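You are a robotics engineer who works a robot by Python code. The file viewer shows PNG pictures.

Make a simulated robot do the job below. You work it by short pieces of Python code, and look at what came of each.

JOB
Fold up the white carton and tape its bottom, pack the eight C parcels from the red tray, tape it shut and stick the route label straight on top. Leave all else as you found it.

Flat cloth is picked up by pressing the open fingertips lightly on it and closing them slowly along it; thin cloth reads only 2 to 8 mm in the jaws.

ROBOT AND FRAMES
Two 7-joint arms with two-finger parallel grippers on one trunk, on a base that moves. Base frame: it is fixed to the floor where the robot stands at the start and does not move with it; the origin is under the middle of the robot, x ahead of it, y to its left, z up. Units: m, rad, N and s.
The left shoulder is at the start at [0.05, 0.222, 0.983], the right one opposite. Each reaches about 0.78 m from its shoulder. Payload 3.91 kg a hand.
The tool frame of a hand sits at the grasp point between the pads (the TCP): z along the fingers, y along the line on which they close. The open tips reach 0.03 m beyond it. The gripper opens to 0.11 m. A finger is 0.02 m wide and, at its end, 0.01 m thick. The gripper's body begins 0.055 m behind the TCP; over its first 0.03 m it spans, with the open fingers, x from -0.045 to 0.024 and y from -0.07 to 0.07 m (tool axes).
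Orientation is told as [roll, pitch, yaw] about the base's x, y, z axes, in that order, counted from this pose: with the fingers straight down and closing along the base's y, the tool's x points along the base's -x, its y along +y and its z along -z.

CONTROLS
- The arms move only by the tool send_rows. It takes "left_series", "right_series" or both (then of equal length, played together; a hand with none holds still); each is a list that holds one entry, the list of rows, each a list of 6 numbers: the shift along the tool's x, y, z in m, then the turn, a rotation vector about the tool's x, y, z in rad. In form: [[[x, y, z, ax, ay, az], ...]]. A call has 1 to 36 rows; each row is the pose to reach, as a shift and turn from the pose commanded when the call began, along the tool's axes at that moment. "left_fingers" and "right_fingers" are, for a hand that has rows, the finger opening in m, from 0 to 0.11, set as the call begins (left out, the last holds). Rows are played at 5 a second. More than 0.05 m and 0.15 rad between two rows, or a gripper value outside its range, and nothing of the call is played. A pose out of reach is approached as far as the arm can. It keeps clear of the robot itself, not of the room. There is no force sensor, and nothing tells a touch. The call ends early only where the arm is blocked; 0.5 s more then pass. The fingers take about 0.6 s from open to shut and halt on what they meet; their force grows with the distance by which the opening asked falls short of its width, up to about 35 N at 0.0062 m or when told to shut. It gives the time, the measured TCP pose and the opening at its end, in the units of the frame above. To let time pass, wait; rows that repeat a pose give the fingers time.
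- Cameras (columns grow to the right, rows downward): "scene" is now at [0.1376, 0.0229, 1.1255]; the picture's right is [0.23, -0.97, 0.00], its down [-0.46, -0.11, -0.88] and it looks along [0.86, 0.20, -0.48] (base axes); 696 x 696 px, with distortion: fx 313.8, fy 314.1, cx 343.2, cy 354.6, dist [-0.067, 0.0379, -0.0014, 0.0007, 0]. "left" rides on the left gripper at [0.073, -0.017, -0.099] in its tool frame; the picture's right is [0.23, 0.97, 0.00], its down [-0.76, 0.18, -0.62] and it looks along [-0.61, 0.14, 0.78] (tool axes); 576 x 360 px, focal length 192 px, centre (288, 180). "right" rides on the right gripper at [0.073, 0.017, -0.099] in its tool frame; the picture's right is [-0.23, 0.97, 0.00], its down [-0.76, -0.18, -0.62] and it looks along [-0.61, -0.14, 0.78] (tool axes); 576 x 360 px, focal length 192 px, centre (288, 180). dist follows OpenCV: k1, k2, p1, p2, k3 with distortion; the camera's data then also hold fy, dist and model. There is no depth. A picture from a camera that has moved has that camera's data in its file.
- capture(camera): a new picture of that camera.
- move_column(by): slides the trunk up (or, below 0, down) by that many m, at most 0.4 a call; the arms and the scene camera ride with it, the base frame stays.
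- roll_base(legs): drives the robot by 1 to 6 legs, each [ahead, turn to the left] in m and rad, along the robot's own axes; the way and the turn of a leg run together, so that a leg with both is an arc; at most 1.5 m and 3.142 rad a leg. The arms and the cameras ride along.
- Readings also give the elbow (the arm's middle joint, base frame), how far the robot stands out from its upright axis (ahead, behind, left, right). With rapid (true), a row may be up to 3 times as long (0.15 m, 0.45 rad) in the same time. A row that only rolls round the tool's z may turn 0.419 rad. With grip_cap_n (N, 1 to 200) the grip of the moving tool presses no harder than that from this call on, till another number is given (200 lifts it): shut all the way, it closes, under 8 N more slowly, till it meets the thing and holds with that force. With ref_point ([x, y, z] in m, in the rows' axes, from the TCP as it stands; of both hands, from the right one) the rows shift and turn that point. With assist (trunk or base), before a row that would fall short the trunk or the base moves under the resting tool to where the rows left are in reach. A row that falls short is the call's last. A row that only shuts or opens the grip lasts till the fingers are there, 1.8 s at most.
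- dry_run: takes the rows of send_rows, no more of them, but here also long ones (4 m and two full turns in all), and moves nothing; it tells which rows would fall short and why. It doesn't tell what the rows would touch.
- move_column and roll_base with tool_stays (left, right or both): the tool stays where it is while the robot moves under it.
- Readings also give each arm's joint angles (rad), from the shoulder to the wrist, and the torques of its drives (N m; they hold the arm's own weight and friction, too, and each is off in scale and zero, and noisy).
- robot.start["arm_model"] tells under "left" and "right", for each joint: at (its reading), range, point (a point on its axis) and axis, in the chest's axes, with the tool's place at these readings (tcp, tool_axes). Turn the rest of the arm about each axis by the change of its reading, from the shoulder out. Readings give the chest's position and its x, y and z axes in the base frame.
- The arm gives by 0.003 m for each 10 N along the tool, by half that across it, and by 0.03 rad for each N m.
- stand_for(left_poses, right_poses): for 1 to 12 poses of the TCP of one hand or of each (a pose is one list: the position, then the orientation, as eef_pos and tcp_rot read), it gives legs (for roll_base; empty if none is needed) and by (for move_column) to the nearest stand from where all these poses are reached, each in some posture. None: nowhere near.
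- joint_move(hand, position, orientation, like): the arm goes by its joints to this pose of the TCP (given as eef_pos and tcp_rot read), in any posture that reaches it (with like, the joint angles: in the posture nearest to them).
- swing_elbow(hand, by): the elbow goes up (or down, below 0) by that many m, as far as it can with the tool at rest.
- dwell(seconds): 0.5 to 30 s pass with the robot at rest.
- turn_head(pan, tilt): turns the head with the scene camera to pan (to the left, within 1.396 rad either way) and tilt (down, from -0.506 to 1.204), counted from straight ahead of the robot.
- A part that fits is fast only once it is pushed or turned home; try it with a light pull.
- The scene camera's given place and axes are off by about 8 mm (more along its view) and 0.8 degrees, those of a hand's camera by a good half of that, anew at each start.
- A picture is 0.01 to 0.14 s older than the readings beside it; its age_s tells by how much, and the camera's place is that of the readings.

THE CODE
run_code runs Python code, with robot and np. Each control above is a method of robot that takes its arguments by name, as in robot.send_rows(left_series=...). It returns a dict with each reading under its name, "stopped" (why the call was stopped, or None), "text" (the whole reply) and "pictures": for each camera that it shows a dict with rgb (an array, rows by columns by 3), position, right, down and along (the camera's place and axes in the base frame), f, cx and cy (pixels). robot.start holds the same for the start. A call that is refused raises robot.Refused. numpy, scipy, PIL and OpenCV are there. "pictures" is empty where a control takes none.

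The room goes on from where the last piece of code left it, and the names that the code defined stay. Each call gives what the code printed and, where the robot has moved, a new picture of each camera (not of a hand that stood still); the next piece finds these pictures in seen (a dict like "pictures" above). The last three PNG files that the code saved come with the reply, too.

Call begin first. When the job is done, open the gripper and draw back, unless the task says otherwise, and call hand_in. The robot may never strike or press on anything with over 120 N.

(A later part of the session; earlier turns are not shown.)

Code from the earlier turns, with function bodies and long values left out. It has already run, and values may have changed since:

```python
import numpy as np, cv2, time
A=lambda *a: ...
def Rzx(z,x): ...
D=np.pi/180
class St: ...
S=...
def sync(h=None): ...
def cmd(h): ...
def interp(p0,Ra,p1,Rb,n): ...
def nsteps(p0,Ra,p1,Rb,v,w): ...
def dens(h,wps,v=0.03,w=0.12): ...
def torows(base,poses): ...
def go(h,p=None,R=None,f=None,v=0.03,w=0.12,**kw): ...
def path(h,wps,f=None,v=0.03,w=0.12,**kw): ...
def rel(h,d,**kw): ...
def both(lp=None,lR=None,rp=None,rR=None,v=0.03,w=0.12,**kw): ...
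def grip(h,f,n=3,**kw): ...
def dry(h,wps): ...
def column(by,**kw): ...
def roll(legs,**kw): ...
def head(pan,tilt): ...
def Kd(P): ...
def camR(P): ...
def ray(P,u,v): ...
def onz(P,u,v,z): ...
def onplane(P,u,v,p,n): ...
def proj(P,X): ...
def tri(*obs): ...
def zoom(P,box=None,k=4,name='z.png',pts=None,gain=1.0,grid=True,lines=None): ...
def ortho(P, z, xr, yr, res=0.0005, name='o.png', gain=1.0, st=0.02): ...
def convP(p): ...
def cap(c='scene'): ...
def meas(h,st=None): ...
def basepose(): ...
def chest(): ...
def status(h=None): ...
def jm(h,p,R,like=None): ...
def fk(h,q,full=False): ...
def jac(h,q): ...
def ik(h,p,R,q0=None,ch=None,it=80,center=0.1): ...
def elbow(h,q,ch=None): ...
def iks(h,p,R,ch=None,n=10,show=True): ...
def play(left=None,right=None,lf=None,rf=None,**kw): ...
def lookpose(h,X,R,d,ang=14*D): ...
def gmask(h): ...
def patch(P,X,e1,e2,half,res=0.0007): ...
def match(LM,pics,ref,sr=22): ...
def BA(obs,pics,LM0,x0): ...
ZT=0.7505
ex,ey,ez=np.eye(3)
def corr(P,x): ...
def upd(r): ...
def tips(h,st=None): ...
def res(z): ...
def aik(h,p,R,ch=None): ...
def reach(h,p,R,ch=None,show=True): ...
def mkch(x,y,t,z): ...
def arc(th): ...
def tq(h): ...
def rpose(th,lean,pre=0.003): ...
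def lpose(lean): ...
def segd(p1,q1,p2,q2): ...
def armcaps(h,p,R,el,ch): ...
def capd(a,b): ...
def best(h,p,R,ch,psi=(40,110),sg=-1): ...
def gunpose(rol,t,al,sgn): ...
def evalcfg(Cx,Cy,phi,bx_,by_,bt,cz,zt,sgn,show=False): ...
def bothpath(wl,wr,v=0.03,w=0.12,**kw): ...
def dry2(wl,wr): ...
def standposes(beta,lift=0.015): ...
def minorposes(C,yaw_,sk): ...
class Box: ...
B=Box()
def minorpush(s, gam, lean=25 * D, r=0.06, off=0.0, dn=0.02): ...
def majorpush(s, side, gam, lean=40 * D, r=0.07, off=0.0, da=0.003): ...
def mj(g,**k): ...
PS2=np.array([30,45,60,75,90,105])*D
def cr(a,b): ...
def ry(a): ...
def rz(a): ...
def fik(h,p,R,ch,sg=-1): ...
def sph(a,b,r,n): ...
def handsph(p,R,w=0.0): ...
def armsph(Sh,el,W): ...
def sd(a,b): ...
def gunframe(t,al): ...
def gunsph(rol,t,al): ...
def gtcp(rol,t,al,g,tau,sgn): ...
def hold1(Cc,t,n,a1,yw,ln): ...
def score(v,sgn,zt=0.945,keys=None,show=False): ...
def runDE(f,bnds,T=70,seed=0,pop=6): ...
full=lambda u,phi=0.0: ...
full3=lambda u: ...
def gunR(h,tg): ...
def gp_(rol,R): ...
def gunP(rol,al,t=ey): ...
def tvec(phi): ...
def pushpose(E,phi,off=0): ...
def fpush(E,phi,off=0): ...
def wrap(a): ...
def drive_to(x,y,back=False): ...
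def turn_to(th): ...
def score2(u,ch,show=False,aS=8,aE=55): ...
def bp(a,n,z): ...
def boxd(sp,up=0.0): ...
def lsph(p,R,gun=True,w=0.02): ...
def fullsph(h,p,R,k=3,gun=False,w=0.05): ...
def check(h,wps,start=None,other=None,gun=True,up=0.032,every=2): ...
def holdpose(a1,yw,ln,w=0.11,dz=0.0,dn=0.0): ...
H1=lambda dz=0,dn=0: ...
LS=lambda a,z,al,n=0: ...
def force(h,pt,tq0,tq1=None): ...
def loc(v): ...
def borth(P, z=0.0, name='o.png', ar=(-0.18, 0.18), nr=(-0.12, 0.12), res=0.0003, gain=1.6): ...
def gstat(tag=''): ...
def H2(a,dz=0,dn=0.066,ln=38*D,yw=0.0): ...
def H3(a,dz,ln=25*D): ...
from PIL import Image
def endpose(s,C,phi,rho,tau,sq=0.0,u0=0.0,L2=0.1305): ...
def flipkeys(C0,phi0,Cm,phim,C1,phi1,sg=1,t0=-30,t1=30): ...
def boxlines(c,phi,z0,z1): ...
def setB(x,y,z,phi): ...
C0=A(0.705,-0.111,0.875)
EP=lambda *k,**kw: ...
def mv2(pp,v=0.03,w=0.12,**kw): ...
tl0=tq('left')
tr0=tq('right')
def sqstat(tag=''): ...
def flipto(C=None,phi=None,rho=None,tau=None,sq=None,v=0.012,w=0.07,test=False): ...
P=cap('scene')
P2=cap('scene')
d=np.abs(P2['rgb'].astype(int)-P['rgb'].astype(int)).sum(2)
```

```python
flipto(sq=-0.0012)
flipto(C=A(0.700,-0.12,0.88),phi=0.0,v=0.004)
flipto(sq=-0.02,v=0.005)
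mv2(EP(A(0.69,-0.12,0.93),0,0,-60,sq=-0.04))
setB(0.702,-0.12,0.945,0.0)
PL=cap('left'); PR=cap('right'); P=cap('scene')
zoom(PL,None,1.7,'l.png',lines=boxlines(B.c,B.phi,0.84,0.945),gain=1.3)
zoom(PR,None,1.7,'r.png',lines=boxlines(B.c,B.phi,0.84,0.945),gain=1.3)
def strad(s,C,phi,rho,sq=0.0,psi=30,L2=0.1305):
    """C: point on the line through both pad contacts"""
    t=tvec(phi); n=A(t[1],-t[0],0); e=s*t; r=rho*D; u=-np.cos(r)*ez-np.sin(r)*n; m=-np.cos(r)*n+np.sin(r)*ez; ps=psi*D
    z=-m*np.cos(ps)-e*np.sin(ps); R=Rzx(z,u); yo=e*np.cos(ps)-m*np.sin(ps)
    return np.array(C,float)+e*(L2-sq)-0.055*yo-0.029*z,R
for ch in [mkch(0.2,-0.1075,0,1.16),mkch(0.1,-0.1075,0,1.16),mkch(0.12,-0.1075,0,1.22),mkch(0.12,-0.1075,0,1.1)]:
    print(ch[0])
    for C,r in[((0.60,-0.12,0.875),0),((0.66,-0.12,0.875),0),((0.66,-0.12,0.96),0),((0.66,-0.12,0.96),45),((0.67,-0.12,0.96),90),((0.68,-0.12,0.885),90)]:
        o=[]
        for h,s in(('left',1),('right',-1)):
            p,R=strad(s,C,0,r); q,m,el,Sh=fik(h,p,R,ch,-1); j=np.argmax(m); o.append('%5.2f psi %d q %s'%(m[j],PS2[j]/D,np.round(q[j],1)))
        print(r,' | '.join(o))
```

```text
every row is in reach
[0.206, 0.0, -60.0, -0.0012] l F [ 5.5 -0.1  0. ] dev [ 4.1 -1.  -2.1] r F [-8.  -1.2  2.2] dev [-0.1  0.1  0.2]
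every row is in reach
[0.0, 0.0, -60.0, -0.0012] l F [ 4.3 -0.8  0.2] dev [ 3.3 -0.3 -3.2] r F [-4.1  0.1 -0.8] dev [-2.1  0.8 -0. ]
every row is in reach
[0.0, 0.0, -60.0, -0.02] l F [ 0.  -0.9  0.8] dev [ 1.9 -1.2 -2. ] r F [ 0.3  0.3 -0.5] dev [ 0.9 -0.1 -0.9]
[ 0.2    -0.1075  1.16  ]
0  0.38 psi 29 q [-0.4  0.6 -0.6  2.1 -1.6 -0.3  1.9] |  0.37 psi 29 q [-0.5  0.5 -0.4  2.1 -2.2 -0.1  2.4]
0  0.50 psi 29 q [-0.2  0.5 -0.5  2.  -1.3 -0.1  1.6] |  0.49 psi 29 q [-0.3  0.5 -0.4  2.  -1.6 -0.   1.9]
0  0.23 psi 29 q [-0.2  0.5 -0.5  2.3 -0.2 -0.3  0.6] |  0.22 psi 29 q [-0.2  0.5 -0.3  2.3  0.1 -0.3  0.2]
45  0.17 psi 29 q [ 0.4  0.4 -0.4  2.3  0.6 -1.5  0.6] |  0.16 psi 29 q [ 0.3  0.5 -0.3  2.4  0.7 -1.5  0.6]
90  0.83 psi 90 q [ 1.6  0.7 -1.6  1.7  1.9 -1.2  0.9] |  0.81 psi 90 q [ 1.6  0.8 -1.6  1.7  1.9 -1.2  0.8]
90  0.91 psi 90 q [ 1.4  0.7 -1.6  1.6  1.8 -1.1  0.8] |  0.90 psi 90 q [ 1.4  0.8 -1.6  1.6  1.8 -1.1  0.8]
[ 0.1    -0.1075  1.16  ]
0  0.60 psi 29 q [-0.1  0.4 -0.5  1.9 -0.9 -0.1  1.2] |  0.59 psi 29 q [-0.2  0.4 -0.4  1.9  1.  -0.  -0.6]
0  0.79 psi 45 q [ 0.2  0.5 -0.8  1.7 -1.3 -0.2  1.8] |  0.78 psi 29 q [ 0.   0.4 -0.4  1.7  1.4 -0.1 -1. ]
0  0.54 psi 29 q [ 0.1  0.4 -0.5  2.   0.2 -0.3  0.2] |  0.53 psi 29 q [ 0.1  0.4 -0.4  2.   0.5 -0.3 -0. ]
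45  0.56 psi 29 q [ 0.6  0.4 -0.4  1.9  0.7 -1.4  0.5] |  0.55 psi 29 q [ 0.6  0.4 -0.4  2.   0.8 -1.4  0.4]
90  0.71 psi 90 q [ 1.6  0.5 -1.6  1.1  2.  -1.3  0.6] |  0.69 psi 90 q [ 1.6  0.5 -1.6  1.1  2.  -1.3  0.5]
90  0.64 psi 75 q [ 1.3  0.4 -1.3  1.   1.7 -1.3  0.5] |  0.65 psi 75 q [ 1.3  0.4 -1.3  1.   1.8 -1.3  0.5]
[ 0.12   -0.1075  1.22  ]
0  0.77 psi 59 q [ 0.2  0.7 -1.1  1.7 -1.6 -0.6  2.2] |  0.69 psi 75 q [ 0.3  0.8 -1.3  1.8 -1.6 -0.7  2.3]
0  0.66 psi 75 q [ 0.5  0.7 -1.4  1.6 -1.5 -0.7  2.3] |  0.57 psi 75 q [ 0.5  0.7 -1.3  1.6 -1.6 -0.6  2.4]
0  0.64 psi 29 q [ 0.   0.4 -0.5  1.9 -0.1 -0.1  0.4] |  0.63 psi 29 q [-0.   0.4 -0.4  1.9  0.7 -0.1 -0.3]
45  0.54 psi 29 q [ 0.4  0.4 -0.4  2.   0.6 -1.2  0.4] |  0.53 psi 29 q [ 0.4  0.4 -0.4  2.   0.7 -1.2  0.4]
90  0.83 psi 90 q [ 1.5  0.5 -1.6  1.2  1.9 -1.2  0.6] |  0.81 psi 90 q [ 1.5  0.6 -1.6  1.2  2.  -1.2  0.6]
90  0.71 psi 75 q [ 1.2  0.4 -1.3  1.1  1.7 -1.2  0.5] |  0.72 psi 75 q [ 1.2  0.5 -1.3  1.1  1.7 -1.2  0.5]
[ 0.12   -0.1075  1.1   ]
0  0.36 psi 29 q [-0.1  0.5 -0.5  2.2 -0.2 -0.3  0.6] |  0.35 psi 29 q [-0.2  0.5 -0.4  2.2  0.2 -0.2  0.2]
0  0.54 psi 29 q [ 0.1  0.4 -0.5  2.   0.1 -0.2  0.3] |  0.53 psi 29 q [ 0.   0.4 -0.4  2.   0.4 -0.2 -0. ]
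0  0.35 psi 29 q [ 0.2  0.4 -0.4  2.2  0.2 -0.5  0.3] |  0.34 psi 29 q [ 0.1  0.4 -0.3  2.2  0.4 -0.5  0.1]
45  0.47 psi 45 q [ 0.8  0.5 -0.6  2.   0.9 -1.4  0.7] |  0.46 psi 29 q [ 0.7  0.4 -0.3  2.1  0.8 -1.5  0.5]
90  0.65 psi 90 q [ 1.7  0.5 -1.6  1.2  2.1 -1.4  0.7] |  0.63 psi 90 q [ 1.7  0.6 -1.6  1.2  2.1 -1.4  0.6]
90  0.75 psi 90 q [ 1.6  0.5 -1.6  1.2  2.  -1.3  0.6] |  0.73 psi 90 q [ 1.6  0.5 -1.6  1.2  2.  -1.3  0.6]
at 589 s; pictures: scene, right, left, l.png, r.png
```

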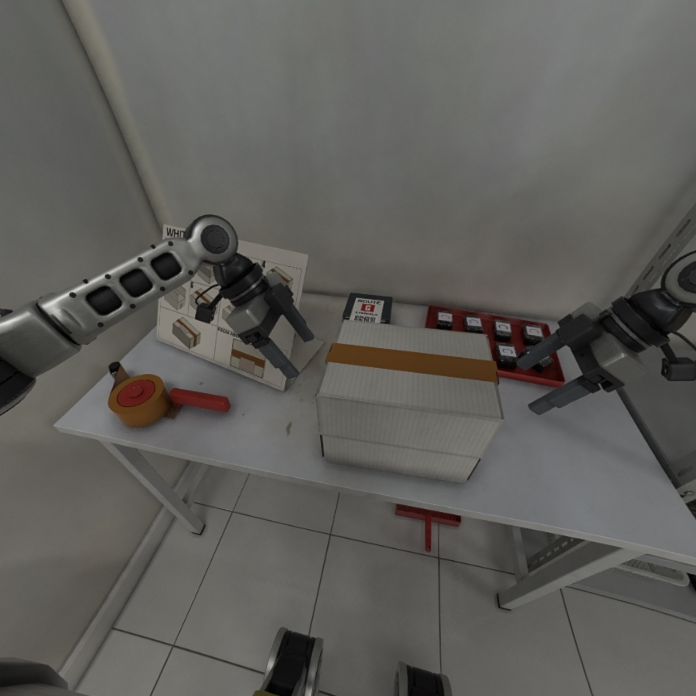

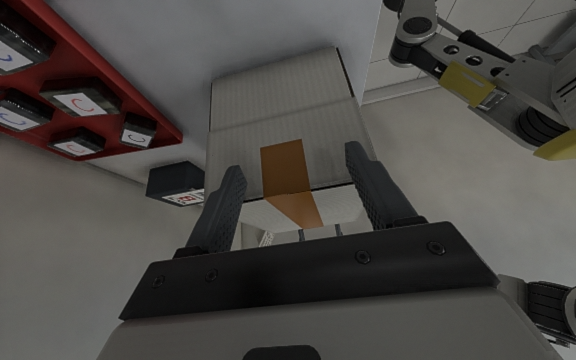

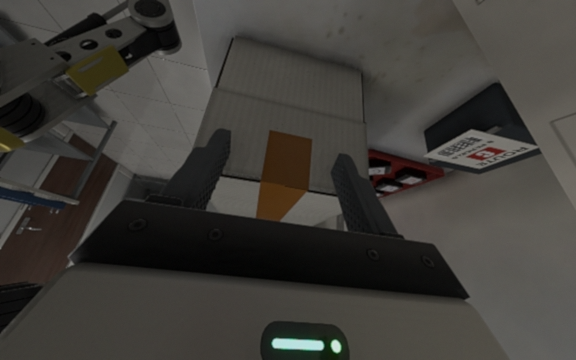

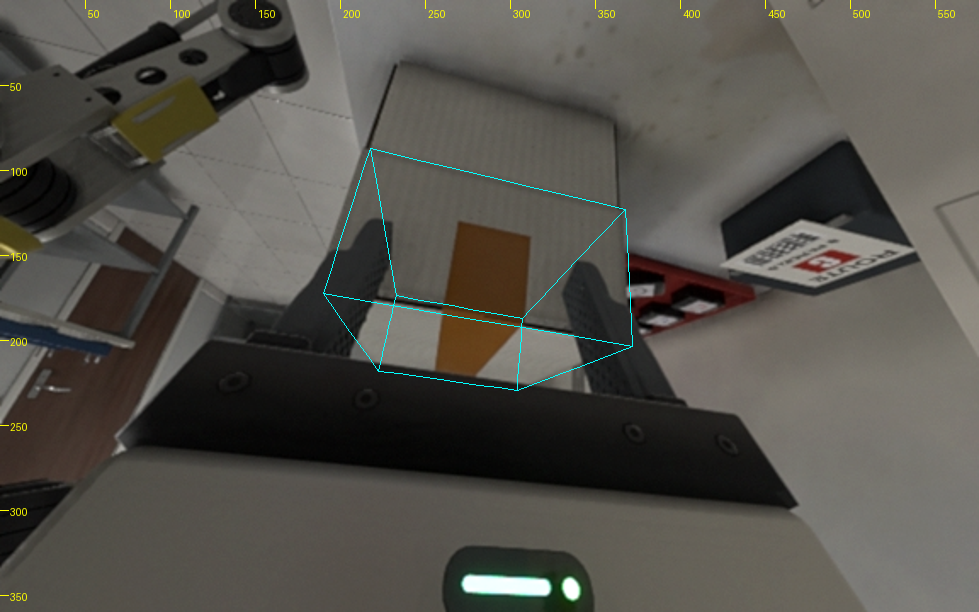

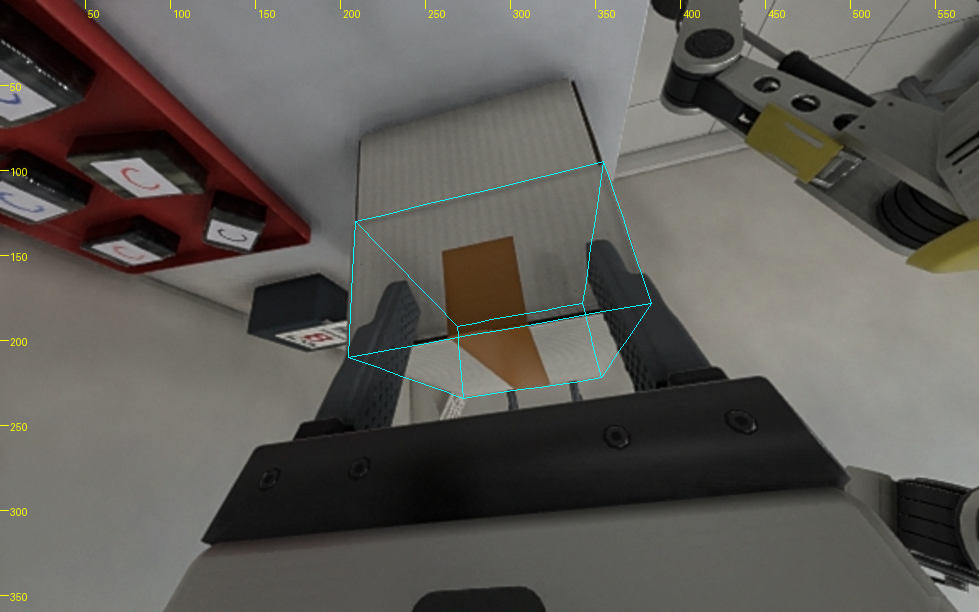

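```python
ch=mkch(0.13,-0.1075,0,1.2)
for C,r in[((0.58,-0.12,0.90),25),((0.65,-0.12,0.875),25),((0.65,-0.12,0.96),25),((0.65,-0.12,0.96),70),((0.66,-0.12,0.96),115),((0.68,-0.12,0.895),115)]:
    o=[]
    for h,s in(('left',1),('right',-1)):
        p,R=strad(s,C,0,r); q,m,el,Sh=fik(h,p,R,ch,-1); o.append('%s q %s'%(np.round(m,2),np.round(q[2],1)))
    print(r,' | '.join(o))
SP=lambda *k,**kw:(strad(1,*k,**kw),strad(-1,*k,**kw))
a=SP(A(0.62,-0.12,1.0),0,80,sq=-0.07)
wl=[(A(0.66,0.09,1.02),cmd('left')[1]),a[0]]; wr=[(A(0.66,-0.33,1.02),cmd('right')[1]),a[1]]
check('left',wl,gun=False,up=0);check('right',wr,gun=False,up=0)
if dry2(wl,wr):
    bothpath(wl,wr,lf=0.11,rf=0.11); roll([[-0.07,0]]); column(0.04); status()
```

```text
25 [0.28 0.28 0.28 0.28 0.28 0.28] q [ 0.3  0.8 -1.   2.2 -0.2 -0.7  1.2] | [0.27 0.27 0.27 0.27 0.27 0.27] q [ 0.1  0.9 -0.8  2.2 -0.1 -0.6  1.1]
25 [0.56 0.56 0.56 0.56 0.56 0.49] q [ 0.4  0.7 -1.   2.  -0.1 -0.5  1.1] | [0.55 0.55 0.55 0.55 0.55 0.53] q [ 0.3  0.8 -0.9  2.   0.  -0.5  1. ]
25 [0.36 0.36 0.36 0.36 0.36 0.36] q [ 0.5  0.8 -0.9  2.2  0.2 -0.7  1. ] | [0.35 0.35 0.35 0.35 0.35 0.35] q [ 0.4  0.8 -0.8  2.2  0.3 -0.7  0.9]
70 [0.35 0.52 0.71 0.73 0.73 0.63] q [ 1.   0.6 -0.9  1.8  1.2 -1.3  0.8] | [0.33 0.51 0.7  0.72 0.72 0.61] q [ 1.   0.7 -0.9  1.8  1.3 -1.3  0.8]
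115 [0.05 0.12 0.19 0.19 0.19 0.19] q [ 1.4  0.2 -1.   0.5  1.7 -1.8  0.5] | [0.02 0.09 0.16 0.21 0.21 0.21] q [ 1.4  0.2 -1.   0.6  1.7 -1.8  0.5]
115 [-0.37 -0.37 -0.37 -0.37 -0.37 -0.37] q [ 1.3  0.1 -1.1  0.4  1.7 -1.7  0.4] | [-0.34 -0.34 -0.34 -0.34 -0.34 -0.34] q [ 1.3  0.2 -1.   0.4  1.6 -1.8  0.4]
left 16 min margin,other,box,card,post [0.455 0.318 0.048 0.086 0.645] at [15 15  0  0 15]
right 16 min margin,other,box,card,post [0.475 0.29  0.048 0.399 0.156] at [15 15  0 15  2]
every row is in reach
left p [0.5394 0.0476 1.09  ] z [ 0.14 -0.5  -0.85] y [ 0.08  0.87 -0.49] w 0.1102 err mm [0. 0. 0.] deg [0. 0. 0.] 
   q [1.248, 1.012, -0.991, 2.056, 1.714, -1.391, 0.963] elb [0.348 0.362 1.156] tq [10.1, 0.59, 6.54, -0.16, 0.37, 0.43, 0.11]
right p [ 0.539  -0.2873  1.0909] z [ 0.15  0.5  -0.85] y [-0.09  0.87  0.49] w 0.1099 err mm [0. 0. 0.] deg [0. 0. 0.] 
   q [1.477, 1.138, -1.265, 2.04, 1.84, -1.272, 0.845] elb [ 0.321 -0.589  1.19 ] tq [13.2, 0.65, 4.14, -0.53, 0.26, 0.53, 0.11]
t 595.6 base [ 0.1316 -0.1042 -0.003 ] chest z 1.1993
at 596 s; pictures: scene, right, left
```

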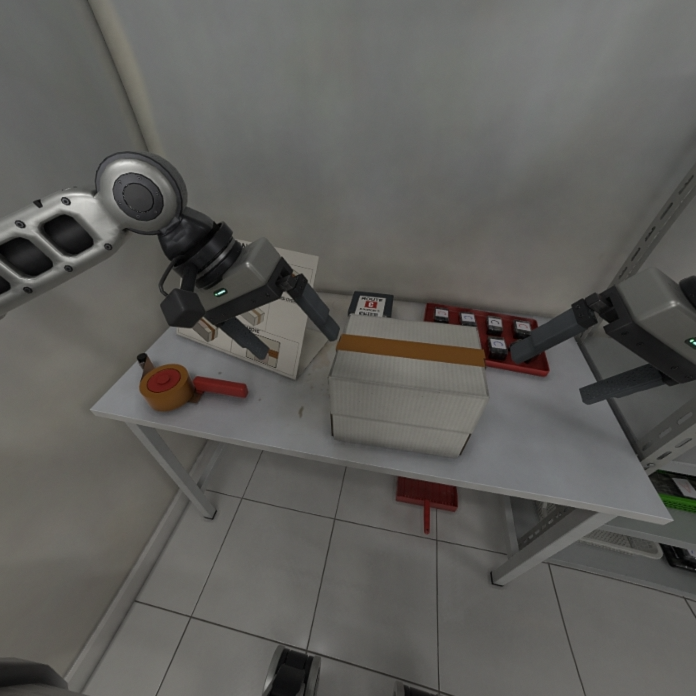

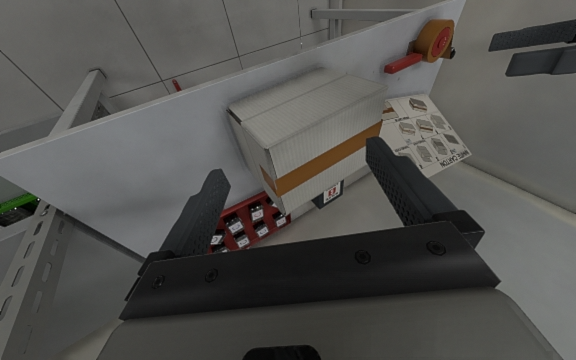

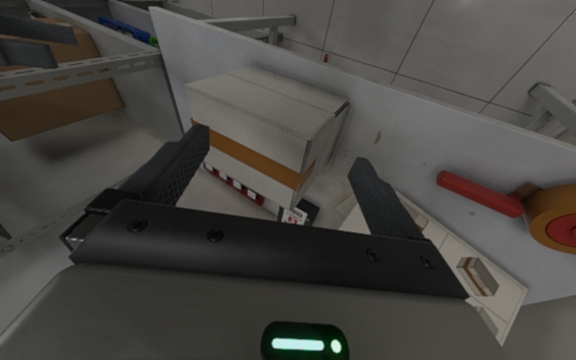

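```python
res=[]
for bx in(0.13,0.16,0.19):
  for cz in(1.12,1.16,1.2,1.24):
    for p0 in(15,20,25):
      ch=mkch(bx,-0.105,0,cz); ms=[]
      for C,r in[((0.61,-0.12,0.895),0),((0.65,-0.12,0.875),0),((0.65,-0.12,0.95),10),((0.65,-0.12,0.96),45),((0.66,-0.12,0.96),90),((0.67,-0.12,0.895),90)]:
        p,R=strad(1,C,0,r+p0); q,m,el,Sh=fik('left',p,R,ch,-1); ms.append(min(m[1:5].max(),-q[2,5]))
      res.append((round(min(ms),2),bx,cz,p0,np.round(ms,2)))
for r in sorted(res,key=lambda r:-r[0])[:8]: print(r)
```

```text
(np.float64(0.38), 0.13, 1.2, 15, array([0.45, 0.44, 0.38, 0.59, 0.56, 0.44]))
(np.float64(0.38), 0.16, 1.24, 15, array([0.51, 0.44, 0.38, 0.5 , 0.67, 0.63]))
(np.float64(0.36), 0.16, 1.24, 20, array([0.46, 0.45, 0.36, 0.56, 0.58, 0.46]))
(np.float64(0.34), 0.13, 1.24, 15, array([0.48, 0.39, 0.47, 0.62, 0.57, 0.34]))
(np.float64(0.31), 0.13, 1.16, 15, array([0.33, 0.51, 0.31, 0.57, 0.5 , 0.49]))
(np.float64(0.29), 0.19, 1.24, 15, array([0.44, 0.5 , 0.29, 0.38, 0.73, 0.78]))
(np.float64(0.28), 0.13, 1.16, 20, array([0.3 , 0.48, 0.32, 0.65, 0.4 , 0.28]))
(np.float64(0.28), 0.16, 1.2, 15, array([0.37, 0.49, 0.28, 0.46, 0.62, 0.68]))
at 596 s; pictures: none, as the robot has not moved
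```

```python
roll([[0.028,0]]); column(0.04)
w=[SP(A(0.59,-0.12,0.97),0,55,sq=-0.04),SP(A(0.60,-0.12,0.89),0,25,sq=-0.02),SP(A(0.625,-0.12,0.875),0,20,sq=-0.015)]
wl=[x[0] for x in w]; wr=[x[1] for x in w]
check('left',wl,gun=False,up=0);check('right',wr,gun=False,up=0)
if dry2(wl,wr): bothpath(wl,wr,v=0.02,w=0.09)
status()
PL=cap('left'); PR=cap('right'); P=cap('scene')
zoom(PL,None,1.7,'l.png',lines=boxlines(B.c,B.phi,0.84,0.945),gain=1.3)
zoom(PR,None,1.7,'r.png',lines=boxlines(B.c,B.phi,0.84,0.945),gain=1.3)
zoom(P,(220,280,600,560),2.6,'z.png',gain=1.3,lines=boxlines(B.c,B.phi,0.84,0.945))
```

```text
left 12 min margin,other,box,card,post [ 0.194  0.21  -0.001  0.215  0.596] at [ 5  3 11 11 11]
right 12 min margin,other,box,card,post [0.202 0.213 0.012 0.358 0.259] at [ 5  2 11 11  0]
every row is in reach
left p [ 0.5755 -0.0086  0.8942] z [ 0.81 -0.5  -0.3 ] y [ 0.47  0.87 -0.17] w 0.1102 err mm [-0.1 -0.9  1.2] deg [0.1 0.1 0.1] 
   q [0.154, 0.773, -0.969, 1.96, -0.675, -0.428, 1.51] elb [0.252 0.311 1.018] tq [5.92, 2.91, 4.1, 5.21, -0.13, 0.12, 0.09]
right p [ 0.5748 -0.2292  0.8919] z [ 0.81  0.5  -0.3 ] y [-0.47  0.87  0.17] w 0.1099 err mm [-0.7  3.2 -1.1] deg [0.1 0.2 0.1] 
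   q [0.302, 0.901, -1.161, 1.955, -0.867, -0.461, 1.843] elb [ 0.273 -0.55   1.053] tq [8.12, 4.94, 2.49, 3.52, -0.38, -0.09, 0.0]
t 601.2 base [ 0.1548 -0.1031 -0.006 ] chest z 1.239
at 601 s; pictures: scene, right, left, l.png, r.png, z.png
```

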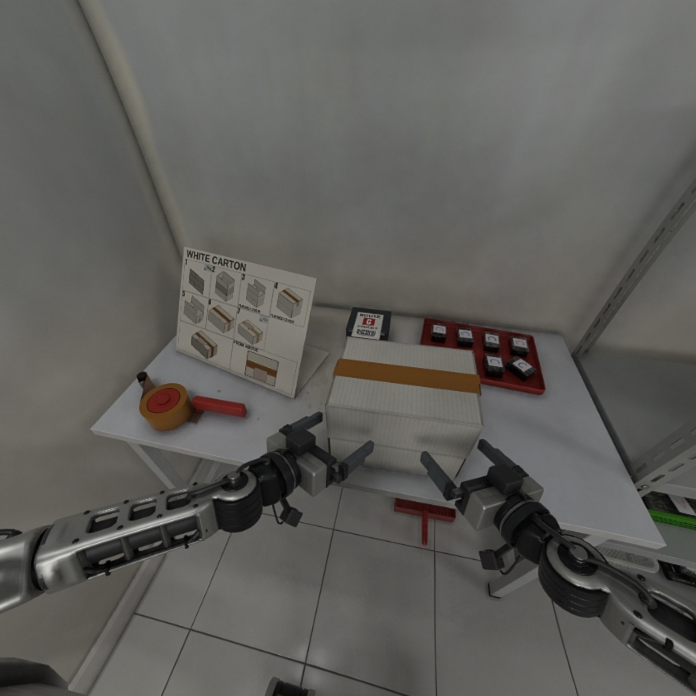

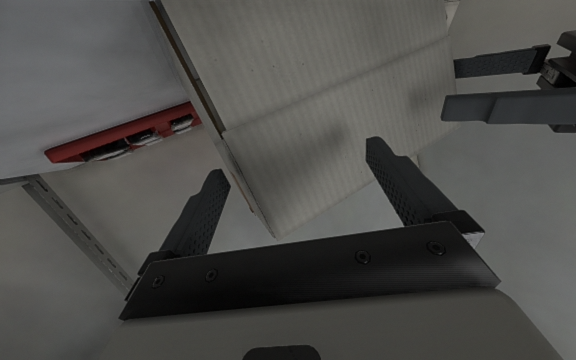

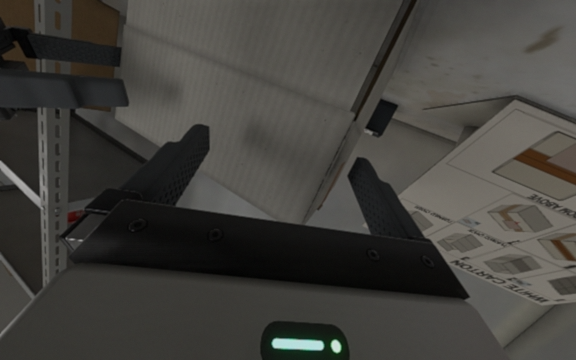

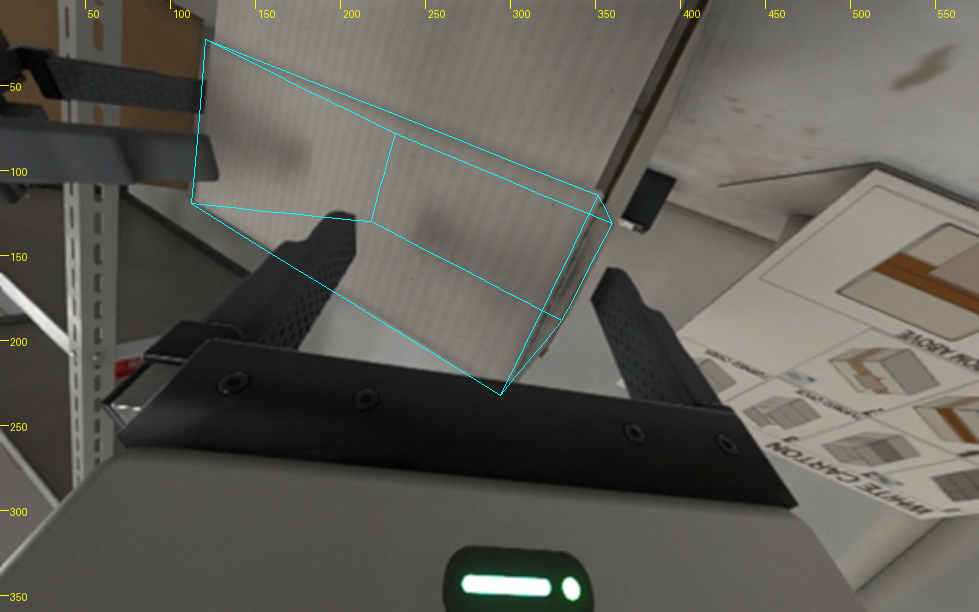

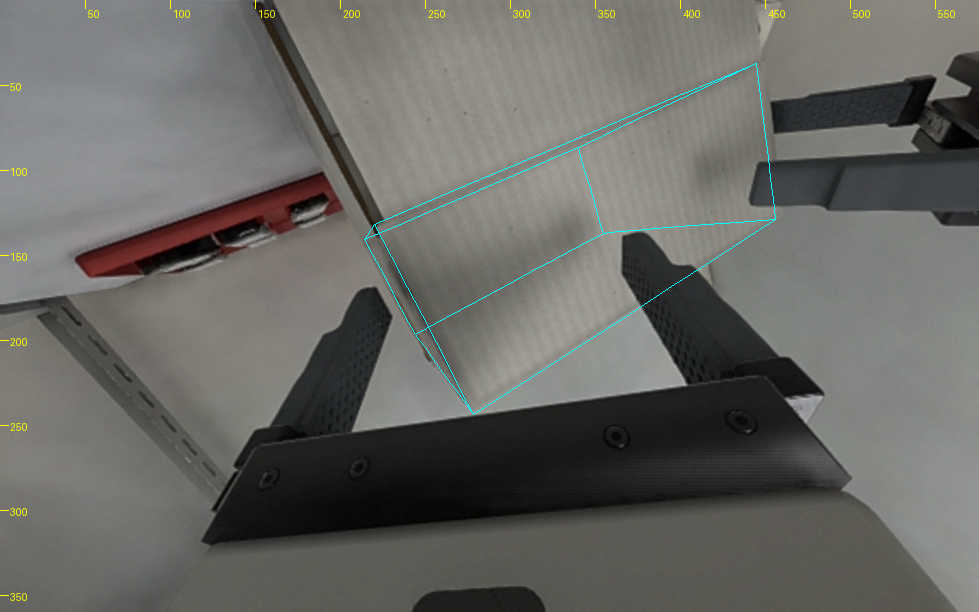

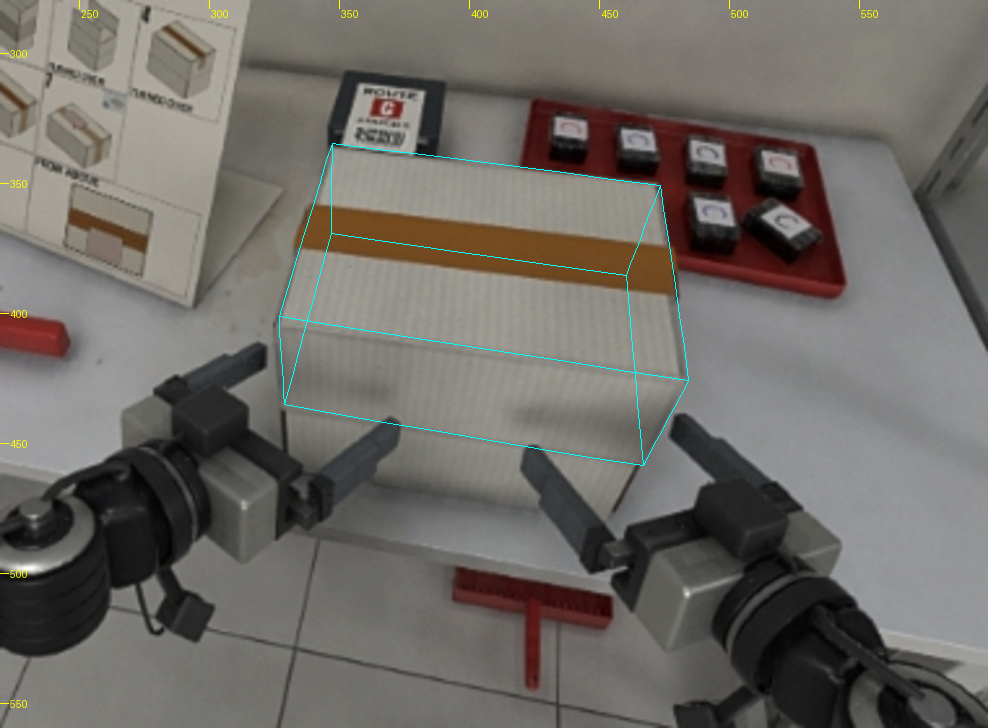

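```python
C0=A(0.649,-0.119,0.875)
mv2(SP(C0,0,20,sq=-0.01),v=0.01)
tl0=tq('left'); tr0=tq('right'); sqstat('free')
for sq in(-0.005,-0.003,-0.001,0.001,0.002,0.003,0.004,0.005):
    mv2(SP(C0,0,20,sq=sq),v=0.002); sqstat(sq)
    if loc(force('left',meas('left')[0],tl0))[0]-loc(force('right',meas('right')[0],tr0))[0]>16: break
S.k=[C0.copy(),0.0,20.0,sq]
def sto(C=None,phi=None,rho=None,sq=None,v=0.012,w=0.07,fn=SP):
    k0=S.k; k1=[k0[0] if C is None else np.array(C,float)]+[a if b is None else b for a,b in zip(k0[1:],(phi,rho,sq))]
    n=int(np.ceil(max(np.linalg.norm(k1[0]-k0[0])/v,abs(k1[1]-k0[1])/0.03,abs(k1[2]-k0[2])*D/w,1)))
    n+=2 if n>3 else 0
    L=[];Rr=[]
    for i in range(1,n+1):
        s=i/n; s=0.5*s+0.5*(s*s*(3-2*s)); k=[a+(b-a)*s for a,b in zip(k0,k1)]
        l,r=fn(*k[:3],sq=k[3]); L.append(l); Rr.append(r)
    if n<=36 and not dry2(L,Rr): raise RuntimeError('reach')
    play(left=L,right=Rr); S.k=k1; sqstat(str(k1))
P0=cap('scene')
sto(C=C0+A(0,0,0.015),v=0.005)
P=cap('scene'); zoom(P,(220,280,600,560),2.6,'z.png',gain=1.3,lines=boxlines(B.c,B.phi,0.84,0.945))
```

```text
free l F [ 0.  0. -0.] dev [0.1 0.1 2.4] r F [ 0.  0. -0.] dev [ 2.5  0.  -0.5]
-0.005 l F [ 1.7 -2.4  1.1] dev [ 0.4  1.5 -1. ] r F [ 0.1  0.5 -0.8] dev [ 1.2  0.5 -0.5]
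-0.003 l F [ 2.6 -1.  -0.1] dev [-0.2  1.5  1. ] r F [-0.6  1.9 -1.3] dev [-0.6 -0.1  0.3]
-0.001 l F [ 7.1 -1.5  1.7] dev [1.9 1.9 1. ] r F [-6.7 -1.8  1.1] dev [-1.7  0.2 -0.7]
0.001 l F [11.  -4.1  3.1] dev [5.4 2.3 0.3] r F [-9.1 -1.6  1.5] dev [-3.7  0.4 -0.9]
every row is in reach
[array([ 0.649, -0.119,  0.89 ]), 0.0, 20.0, 0.001] l F [10.1 -2.8  0.3] dev [ 3.   2.6 -1.6] r F [-10.2  -2.3  -0.1] dev [-4.2  0.6 -1.3]
at 606 s; pictures: scene, right, left, z.png
```

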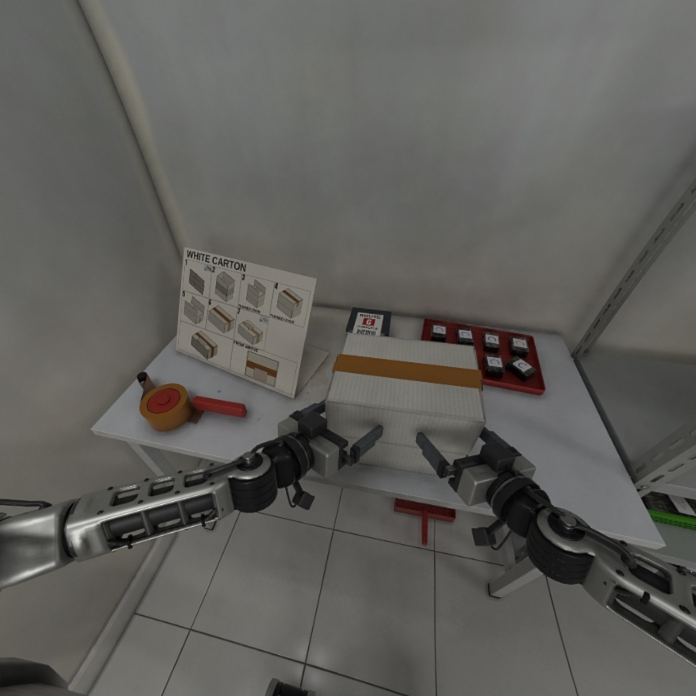

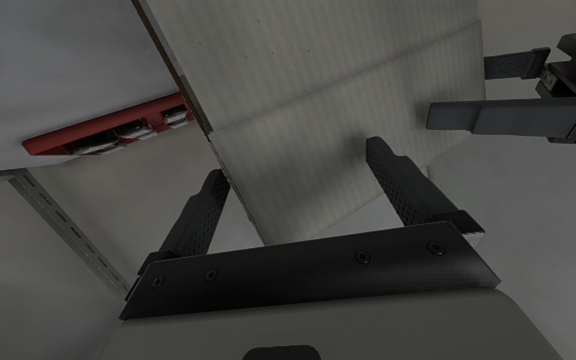

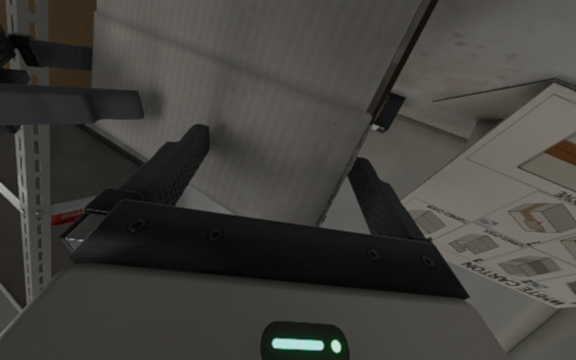

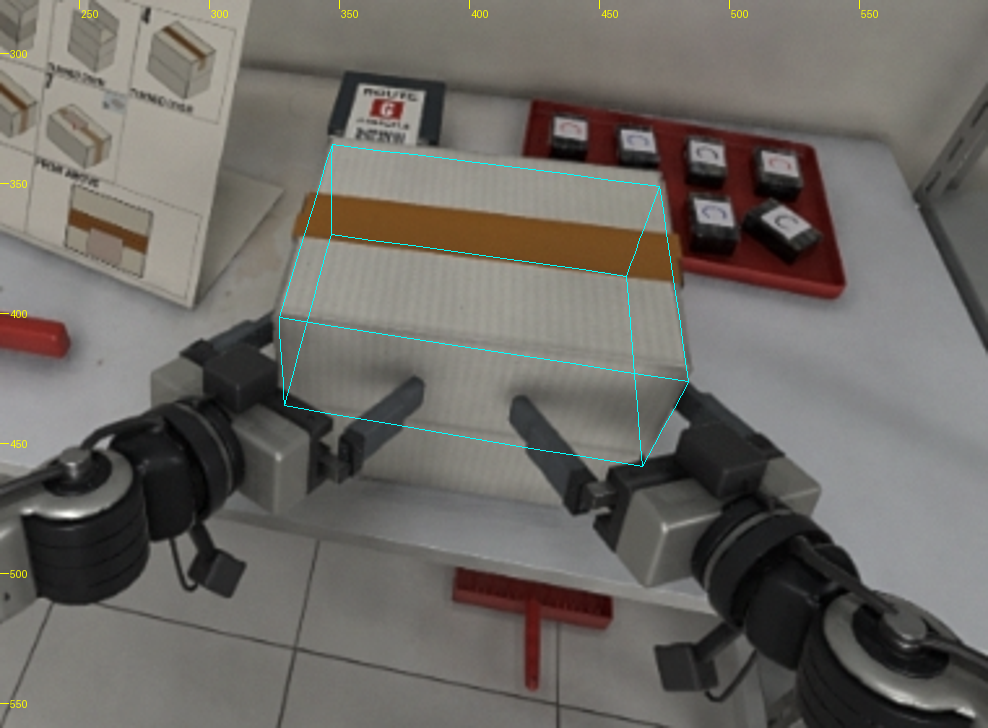

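```python
A0=cap('right'); robot.dwell(seconds=2); A1=cap('right')
def shift(Pa,Pb,box):
    x0,y0,x1,y1=box; g=lambda P:cv2.GaussianBlur(cv2.cvtColor(P['rgb'],cv2.COLOR_RGB2GRAY).astype('float32'),(0,0),1)
    W=np.eye(2,3,dtype='float32'); c,W=cv2.findTransformECC(g(Pa)[y0:y1,x0:x1],g(Pb)[y0:y1,x0:x1],W,cv2.MOTION_TRANSLATION); return round(c,3),np.round(W[:,2],2)
s=shift(A0,A1,(195,80,340,160)); print(s)
if np.abs(s[1]).max()<1.0:
    sto(C=A(0.65,-0.119,0.965),sq=0.0015,v=0.012)
    A2=cap('right'); print(shift(A0,A2,(235,80,340,160)))
    sto(rho=50)
P=cap('scene'); zoom(P,(200,220,620,560),2.4,'z.png',gain=1.3)
```

```text
(0.999, array([ 0.02, -0.  ], dtype=float32))
every row is in reach
[array([ 0.65 , -0.119,  0.965]), 0.0, 20.0, 0.0015] l F [12.6 -4.9 -0.2] dev [ 3.2  1.5 -0.7] r F [-14.9  -6.9   0.9] dev [-4.6  1.7 -0.9]
(0.97, array([0.58, 1.52], dtype=float32))
every row is in reach
[array([ 0.65 , -0.119,  0.965]), 0.0, 50, 0.0015] l F [12.9 -7.2  0.6] dev [ 5.   1.8 -0.9] r F [-17.  -10.1   2.7] dev [-3.8  1.  -2.3]
at 613 s; pictures: scene, right, left, z.png
```

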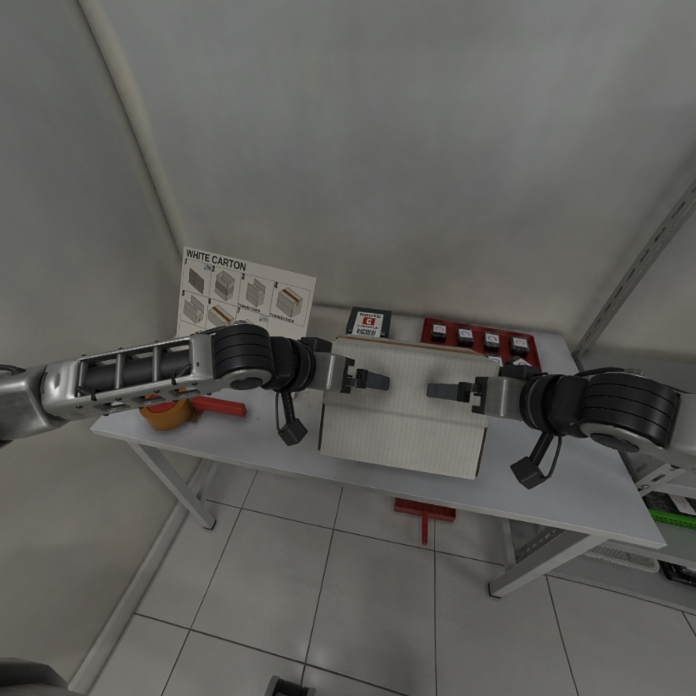

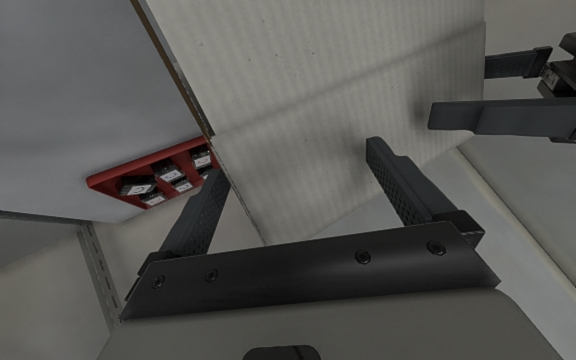

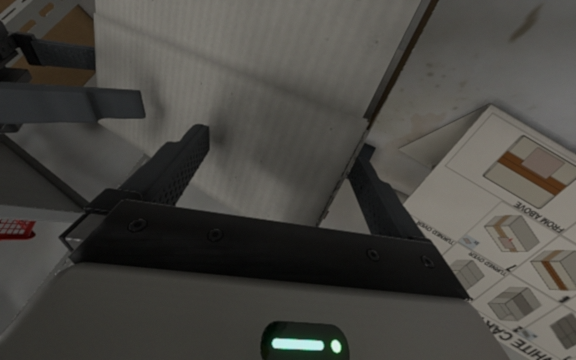

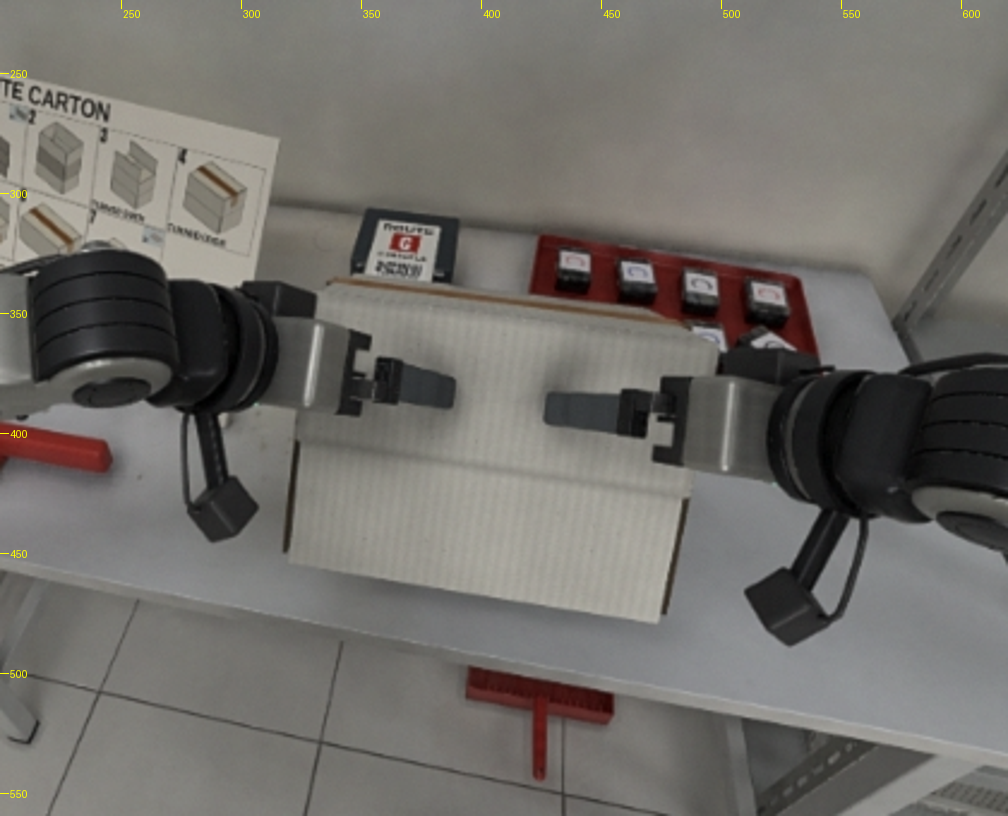

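```python
sto(rho=85,C=A(0.66,-0.119,0.962))
sto(rho=110,C=A(0.67,-0.119,0.94))
sto(C=A(0.68,-0.119,0.908),v=0.008)
A2=cap('right'); print(shift(A0,A2,(235,80,340,160)))
P=cap('scene'); 
def sidelines(xc,yc,z0,x0=None):
    q=[A(xc,yc+a*0.1305,z0+b*0.184) for a,b in((1,1),(1,0),(-1,0),(-1,1),(1,1))]
    return [[p+d*ex for p in q] for d in(-0.1245,-0.035,0.07)]
zoom(P,(200,220,620,560),2.4,'z.png',gain=1.3,lines=sidelines(0.68,-0.119,0.908-0.144)); status()
```

```text
every row is in reach
[array([ 0.66 , -0.119,  0.962]), 0.0, 85, 0.0015] l F [ 6.8 -0.8 -9.2] dev [ 3.3  2.2 -0.5] r F [-9.1 -1.8 -8.7] dev [-4.3  1.5 -2.7]
every row is in reach
[array([ 0.67 , -0.119,  0.94 ]), 0.0, 110, 0.0015] l F [  6.4  -2.  -11.2] dev [ 3.2  0.8 -1.8] r F [ -7.5  -3.5 -12.1] dev [-5.   0.5 -2.4]
every row is in reach
[array([ 0.68 , -0.119,  0.908]), 0.0, 110, 0.0015] l F [  5.9  -2.2 -10.4] dev [ 4.8  1.6 -1.3] r F [ -5.1  -4.  -10.8] dev [-1.9 -0.8 -0.8]
(0.631, array([4.69, 4.06], dtype=float32))
left p [ 0.6996 -0.0188  0.9564] z [-0.3  -0.48 -0.82] y [-0.17  0.87 -0.45] w 0.1103 err mm [ 1.6  4.4 -1. ] deg [ 1.1 -0.1 -0.1] 
   q [1.218, 0.248, -1.196, 0.7, 1.733, -1.58, 0.482] elb [0.485 0.171 1.146] tq [15.88, -5.65, 5.6, 4.17, 2.35, 0.83, 0.06]
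right p [ 0.6972 -0.2164  0.9568] z [-0.3   0.49 -0.82] y [0.17 0.87 0.46] w 0.11 err mm [-0.8 -1.6 -0.6] deg [-0.7  0.1  0. ] 
   q [1.3, 0.311, -1.447, 0.705, 1.976, -1.518, 0.422] elb [ 0.487 -0.402  1.164] tq [20.71, -4.78, 3.3, 2.06, 1.99, 0.87, 0.06]
t 619.4 base [ 0.1548 -0.1031 -0.006 ] chest z 1.2398
at 619 s; pictures: scene, right, left, z.png
```

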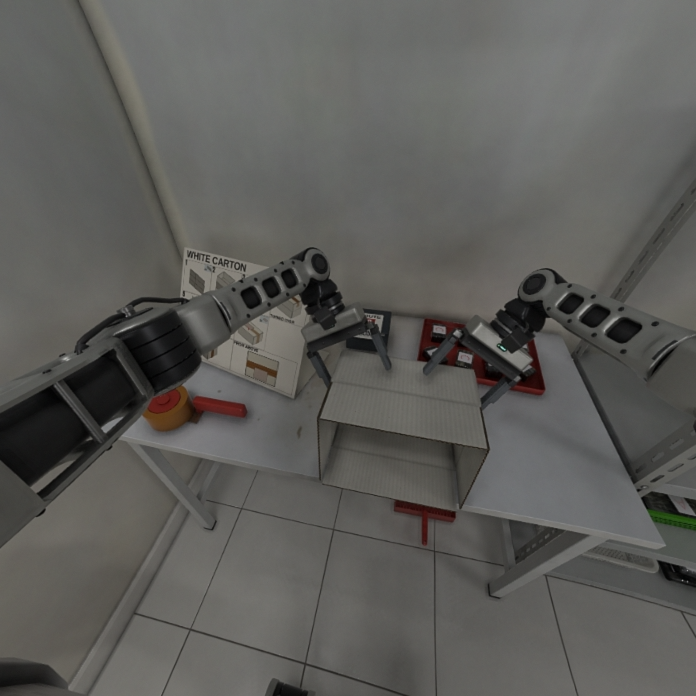

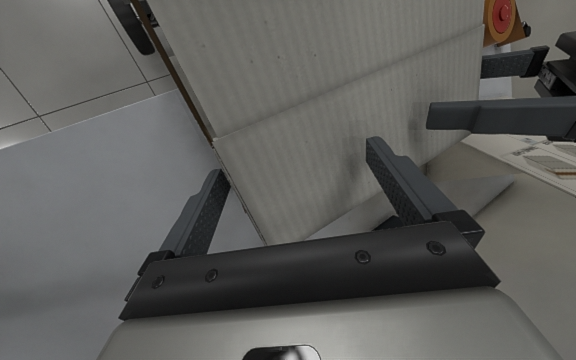

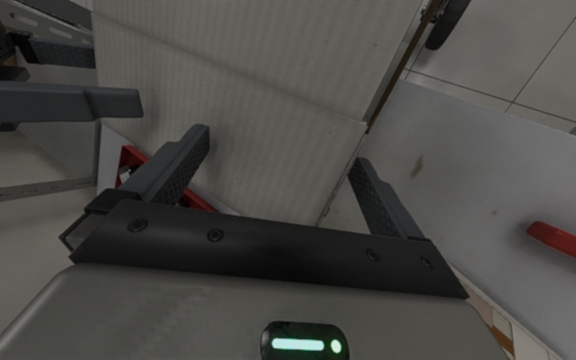

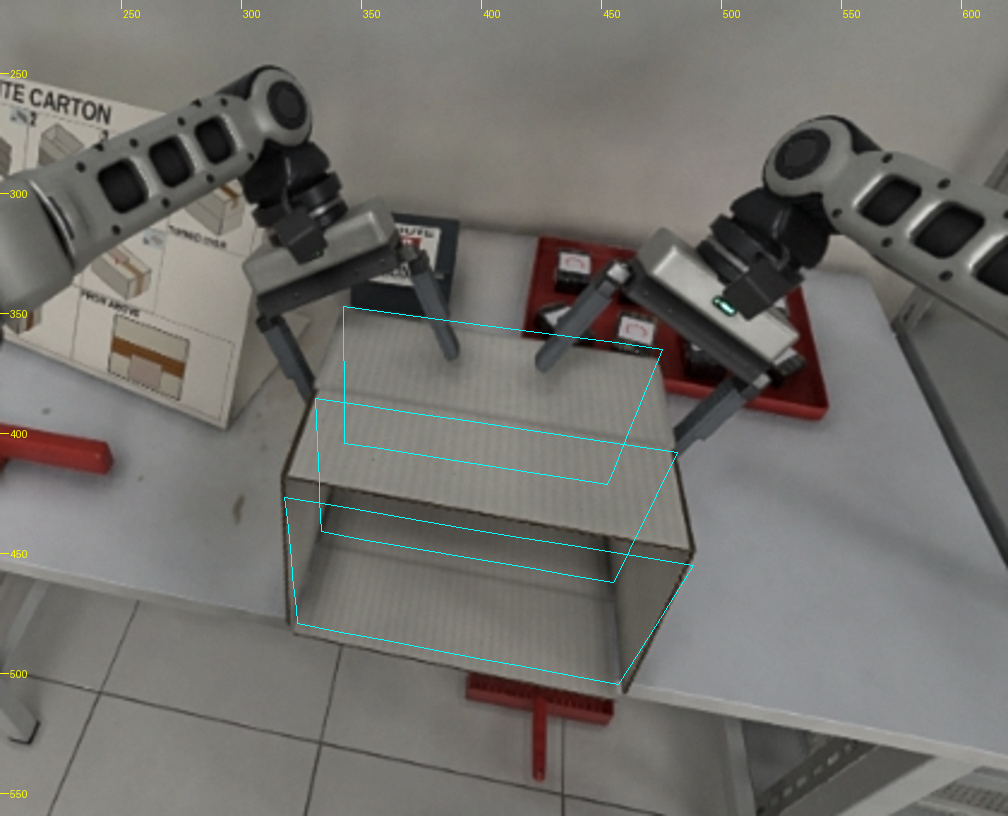

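```python
sto(rho=106)
tl0=tq('left'); tr0=tq('right')
for z in(0.902,0.899,0.897,0.895,0.893):
    sto(C=A(0.68,-0.119,z),v=0.003)
    fz=force('left',meas('left')[0],tl0)[2]+force('right',meas('right')[0],tr0)[2]
    if fz>5: break
sto(sq=-0.006,v=0.003); sto(sq=-0.02)
sto(C=A(0.66,-0.119,0.97),sq=-0.04,rho=95,v=0.02)
P=cap('scene'); zoom(P,(260,300,540,540),3.6,'z.png',gain=1.3,lines=sidelines(0.68,-0.119,ZT)); status()
```

```text
every row is in reach
[array([ 0.68 , -0.119,  0.908]), 0.0, 106, 0.0015] l F [  6.4  -2.  -10.9] dev [ 2.9  1.5 -0.4] r F [ -6.8  -3.5 -12.5] dev [-5.4 -0.7 -1.9]
every row is in reach
[array([ 0.68 , -0.119,  0.902]), 0.0, 106, 0.0015] l F [0.4 0.2 0.9] dev [ 4.4  2.  -0.7] r F [-0.6 -1.   5.8] dev [-4.6  1.   1.2]
every row is in reach
[array([ 0.68 , -0.119,  0.902]), 0.0, 106, -0.006] l F [-9.3  0.6  1. ] dev [-0.8  1.3  0. ] r F [9.9 1.2 0.5] dev [ 2.4  2.6 -1. ]
every row is in reach
[array([ 0.68 , -0.119,  0.902]), 0.0, 106, -0.02] l F [-10.2   1.    0.5] dev [-0.2  2.9  1. ] r F [10.6  1.7  0.3] dev [ 1.5  1.2 -1.1]
every row is in reach
[array([ 0.66 , -0.119,  0.97 ]), 0.0, 95, -0.04] l F [-9.8 -1.9  1.3] dev [-0.7  1.8  0.4] r F [ 9.4 -1.2  1.7] dev [ 0.3  1.3 -1. ]
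left p [0.6663 0.0177 1.0228] z [-0.07 -0.5  -0.86] y [-0.05  0.87 -0.5 ] w 0.1102 err mm [ 1.7 -0.7  0.4] deg [-0.  -0.1  0.3] 
   q [1.213, 0.642, -1.173, 1.396, 1.71, -1.414, 0.703] elb [0.445 0.278 1.16 ] tq [13.18, 0.52, 6.78, 1.56, 0.68, 0.15, 0.04]
right p [ 0.6658 -0.2561  1.0214] z [-0.07  0.5  -0.86] y [0.05 0.87 0.5 ] w 0.1099 err mm [ 1.2  0.2 -1. ] deg [ 0.1 -0.1 -0.2] 
   q [1.391, 0.723, -1.463, 1.388, 1.92, -1.288, 0.606] elb [ 0.438 -0.511  1.197] tq [18.82, 0.22, 4.25, 0.44, 0.53, 0.23, 0.09]
t 623.9 base [ 0.1548 -0.1031 -0.006 ] chest z 1.2371
at 624 s; pictures: scene, right, left, z.png
```

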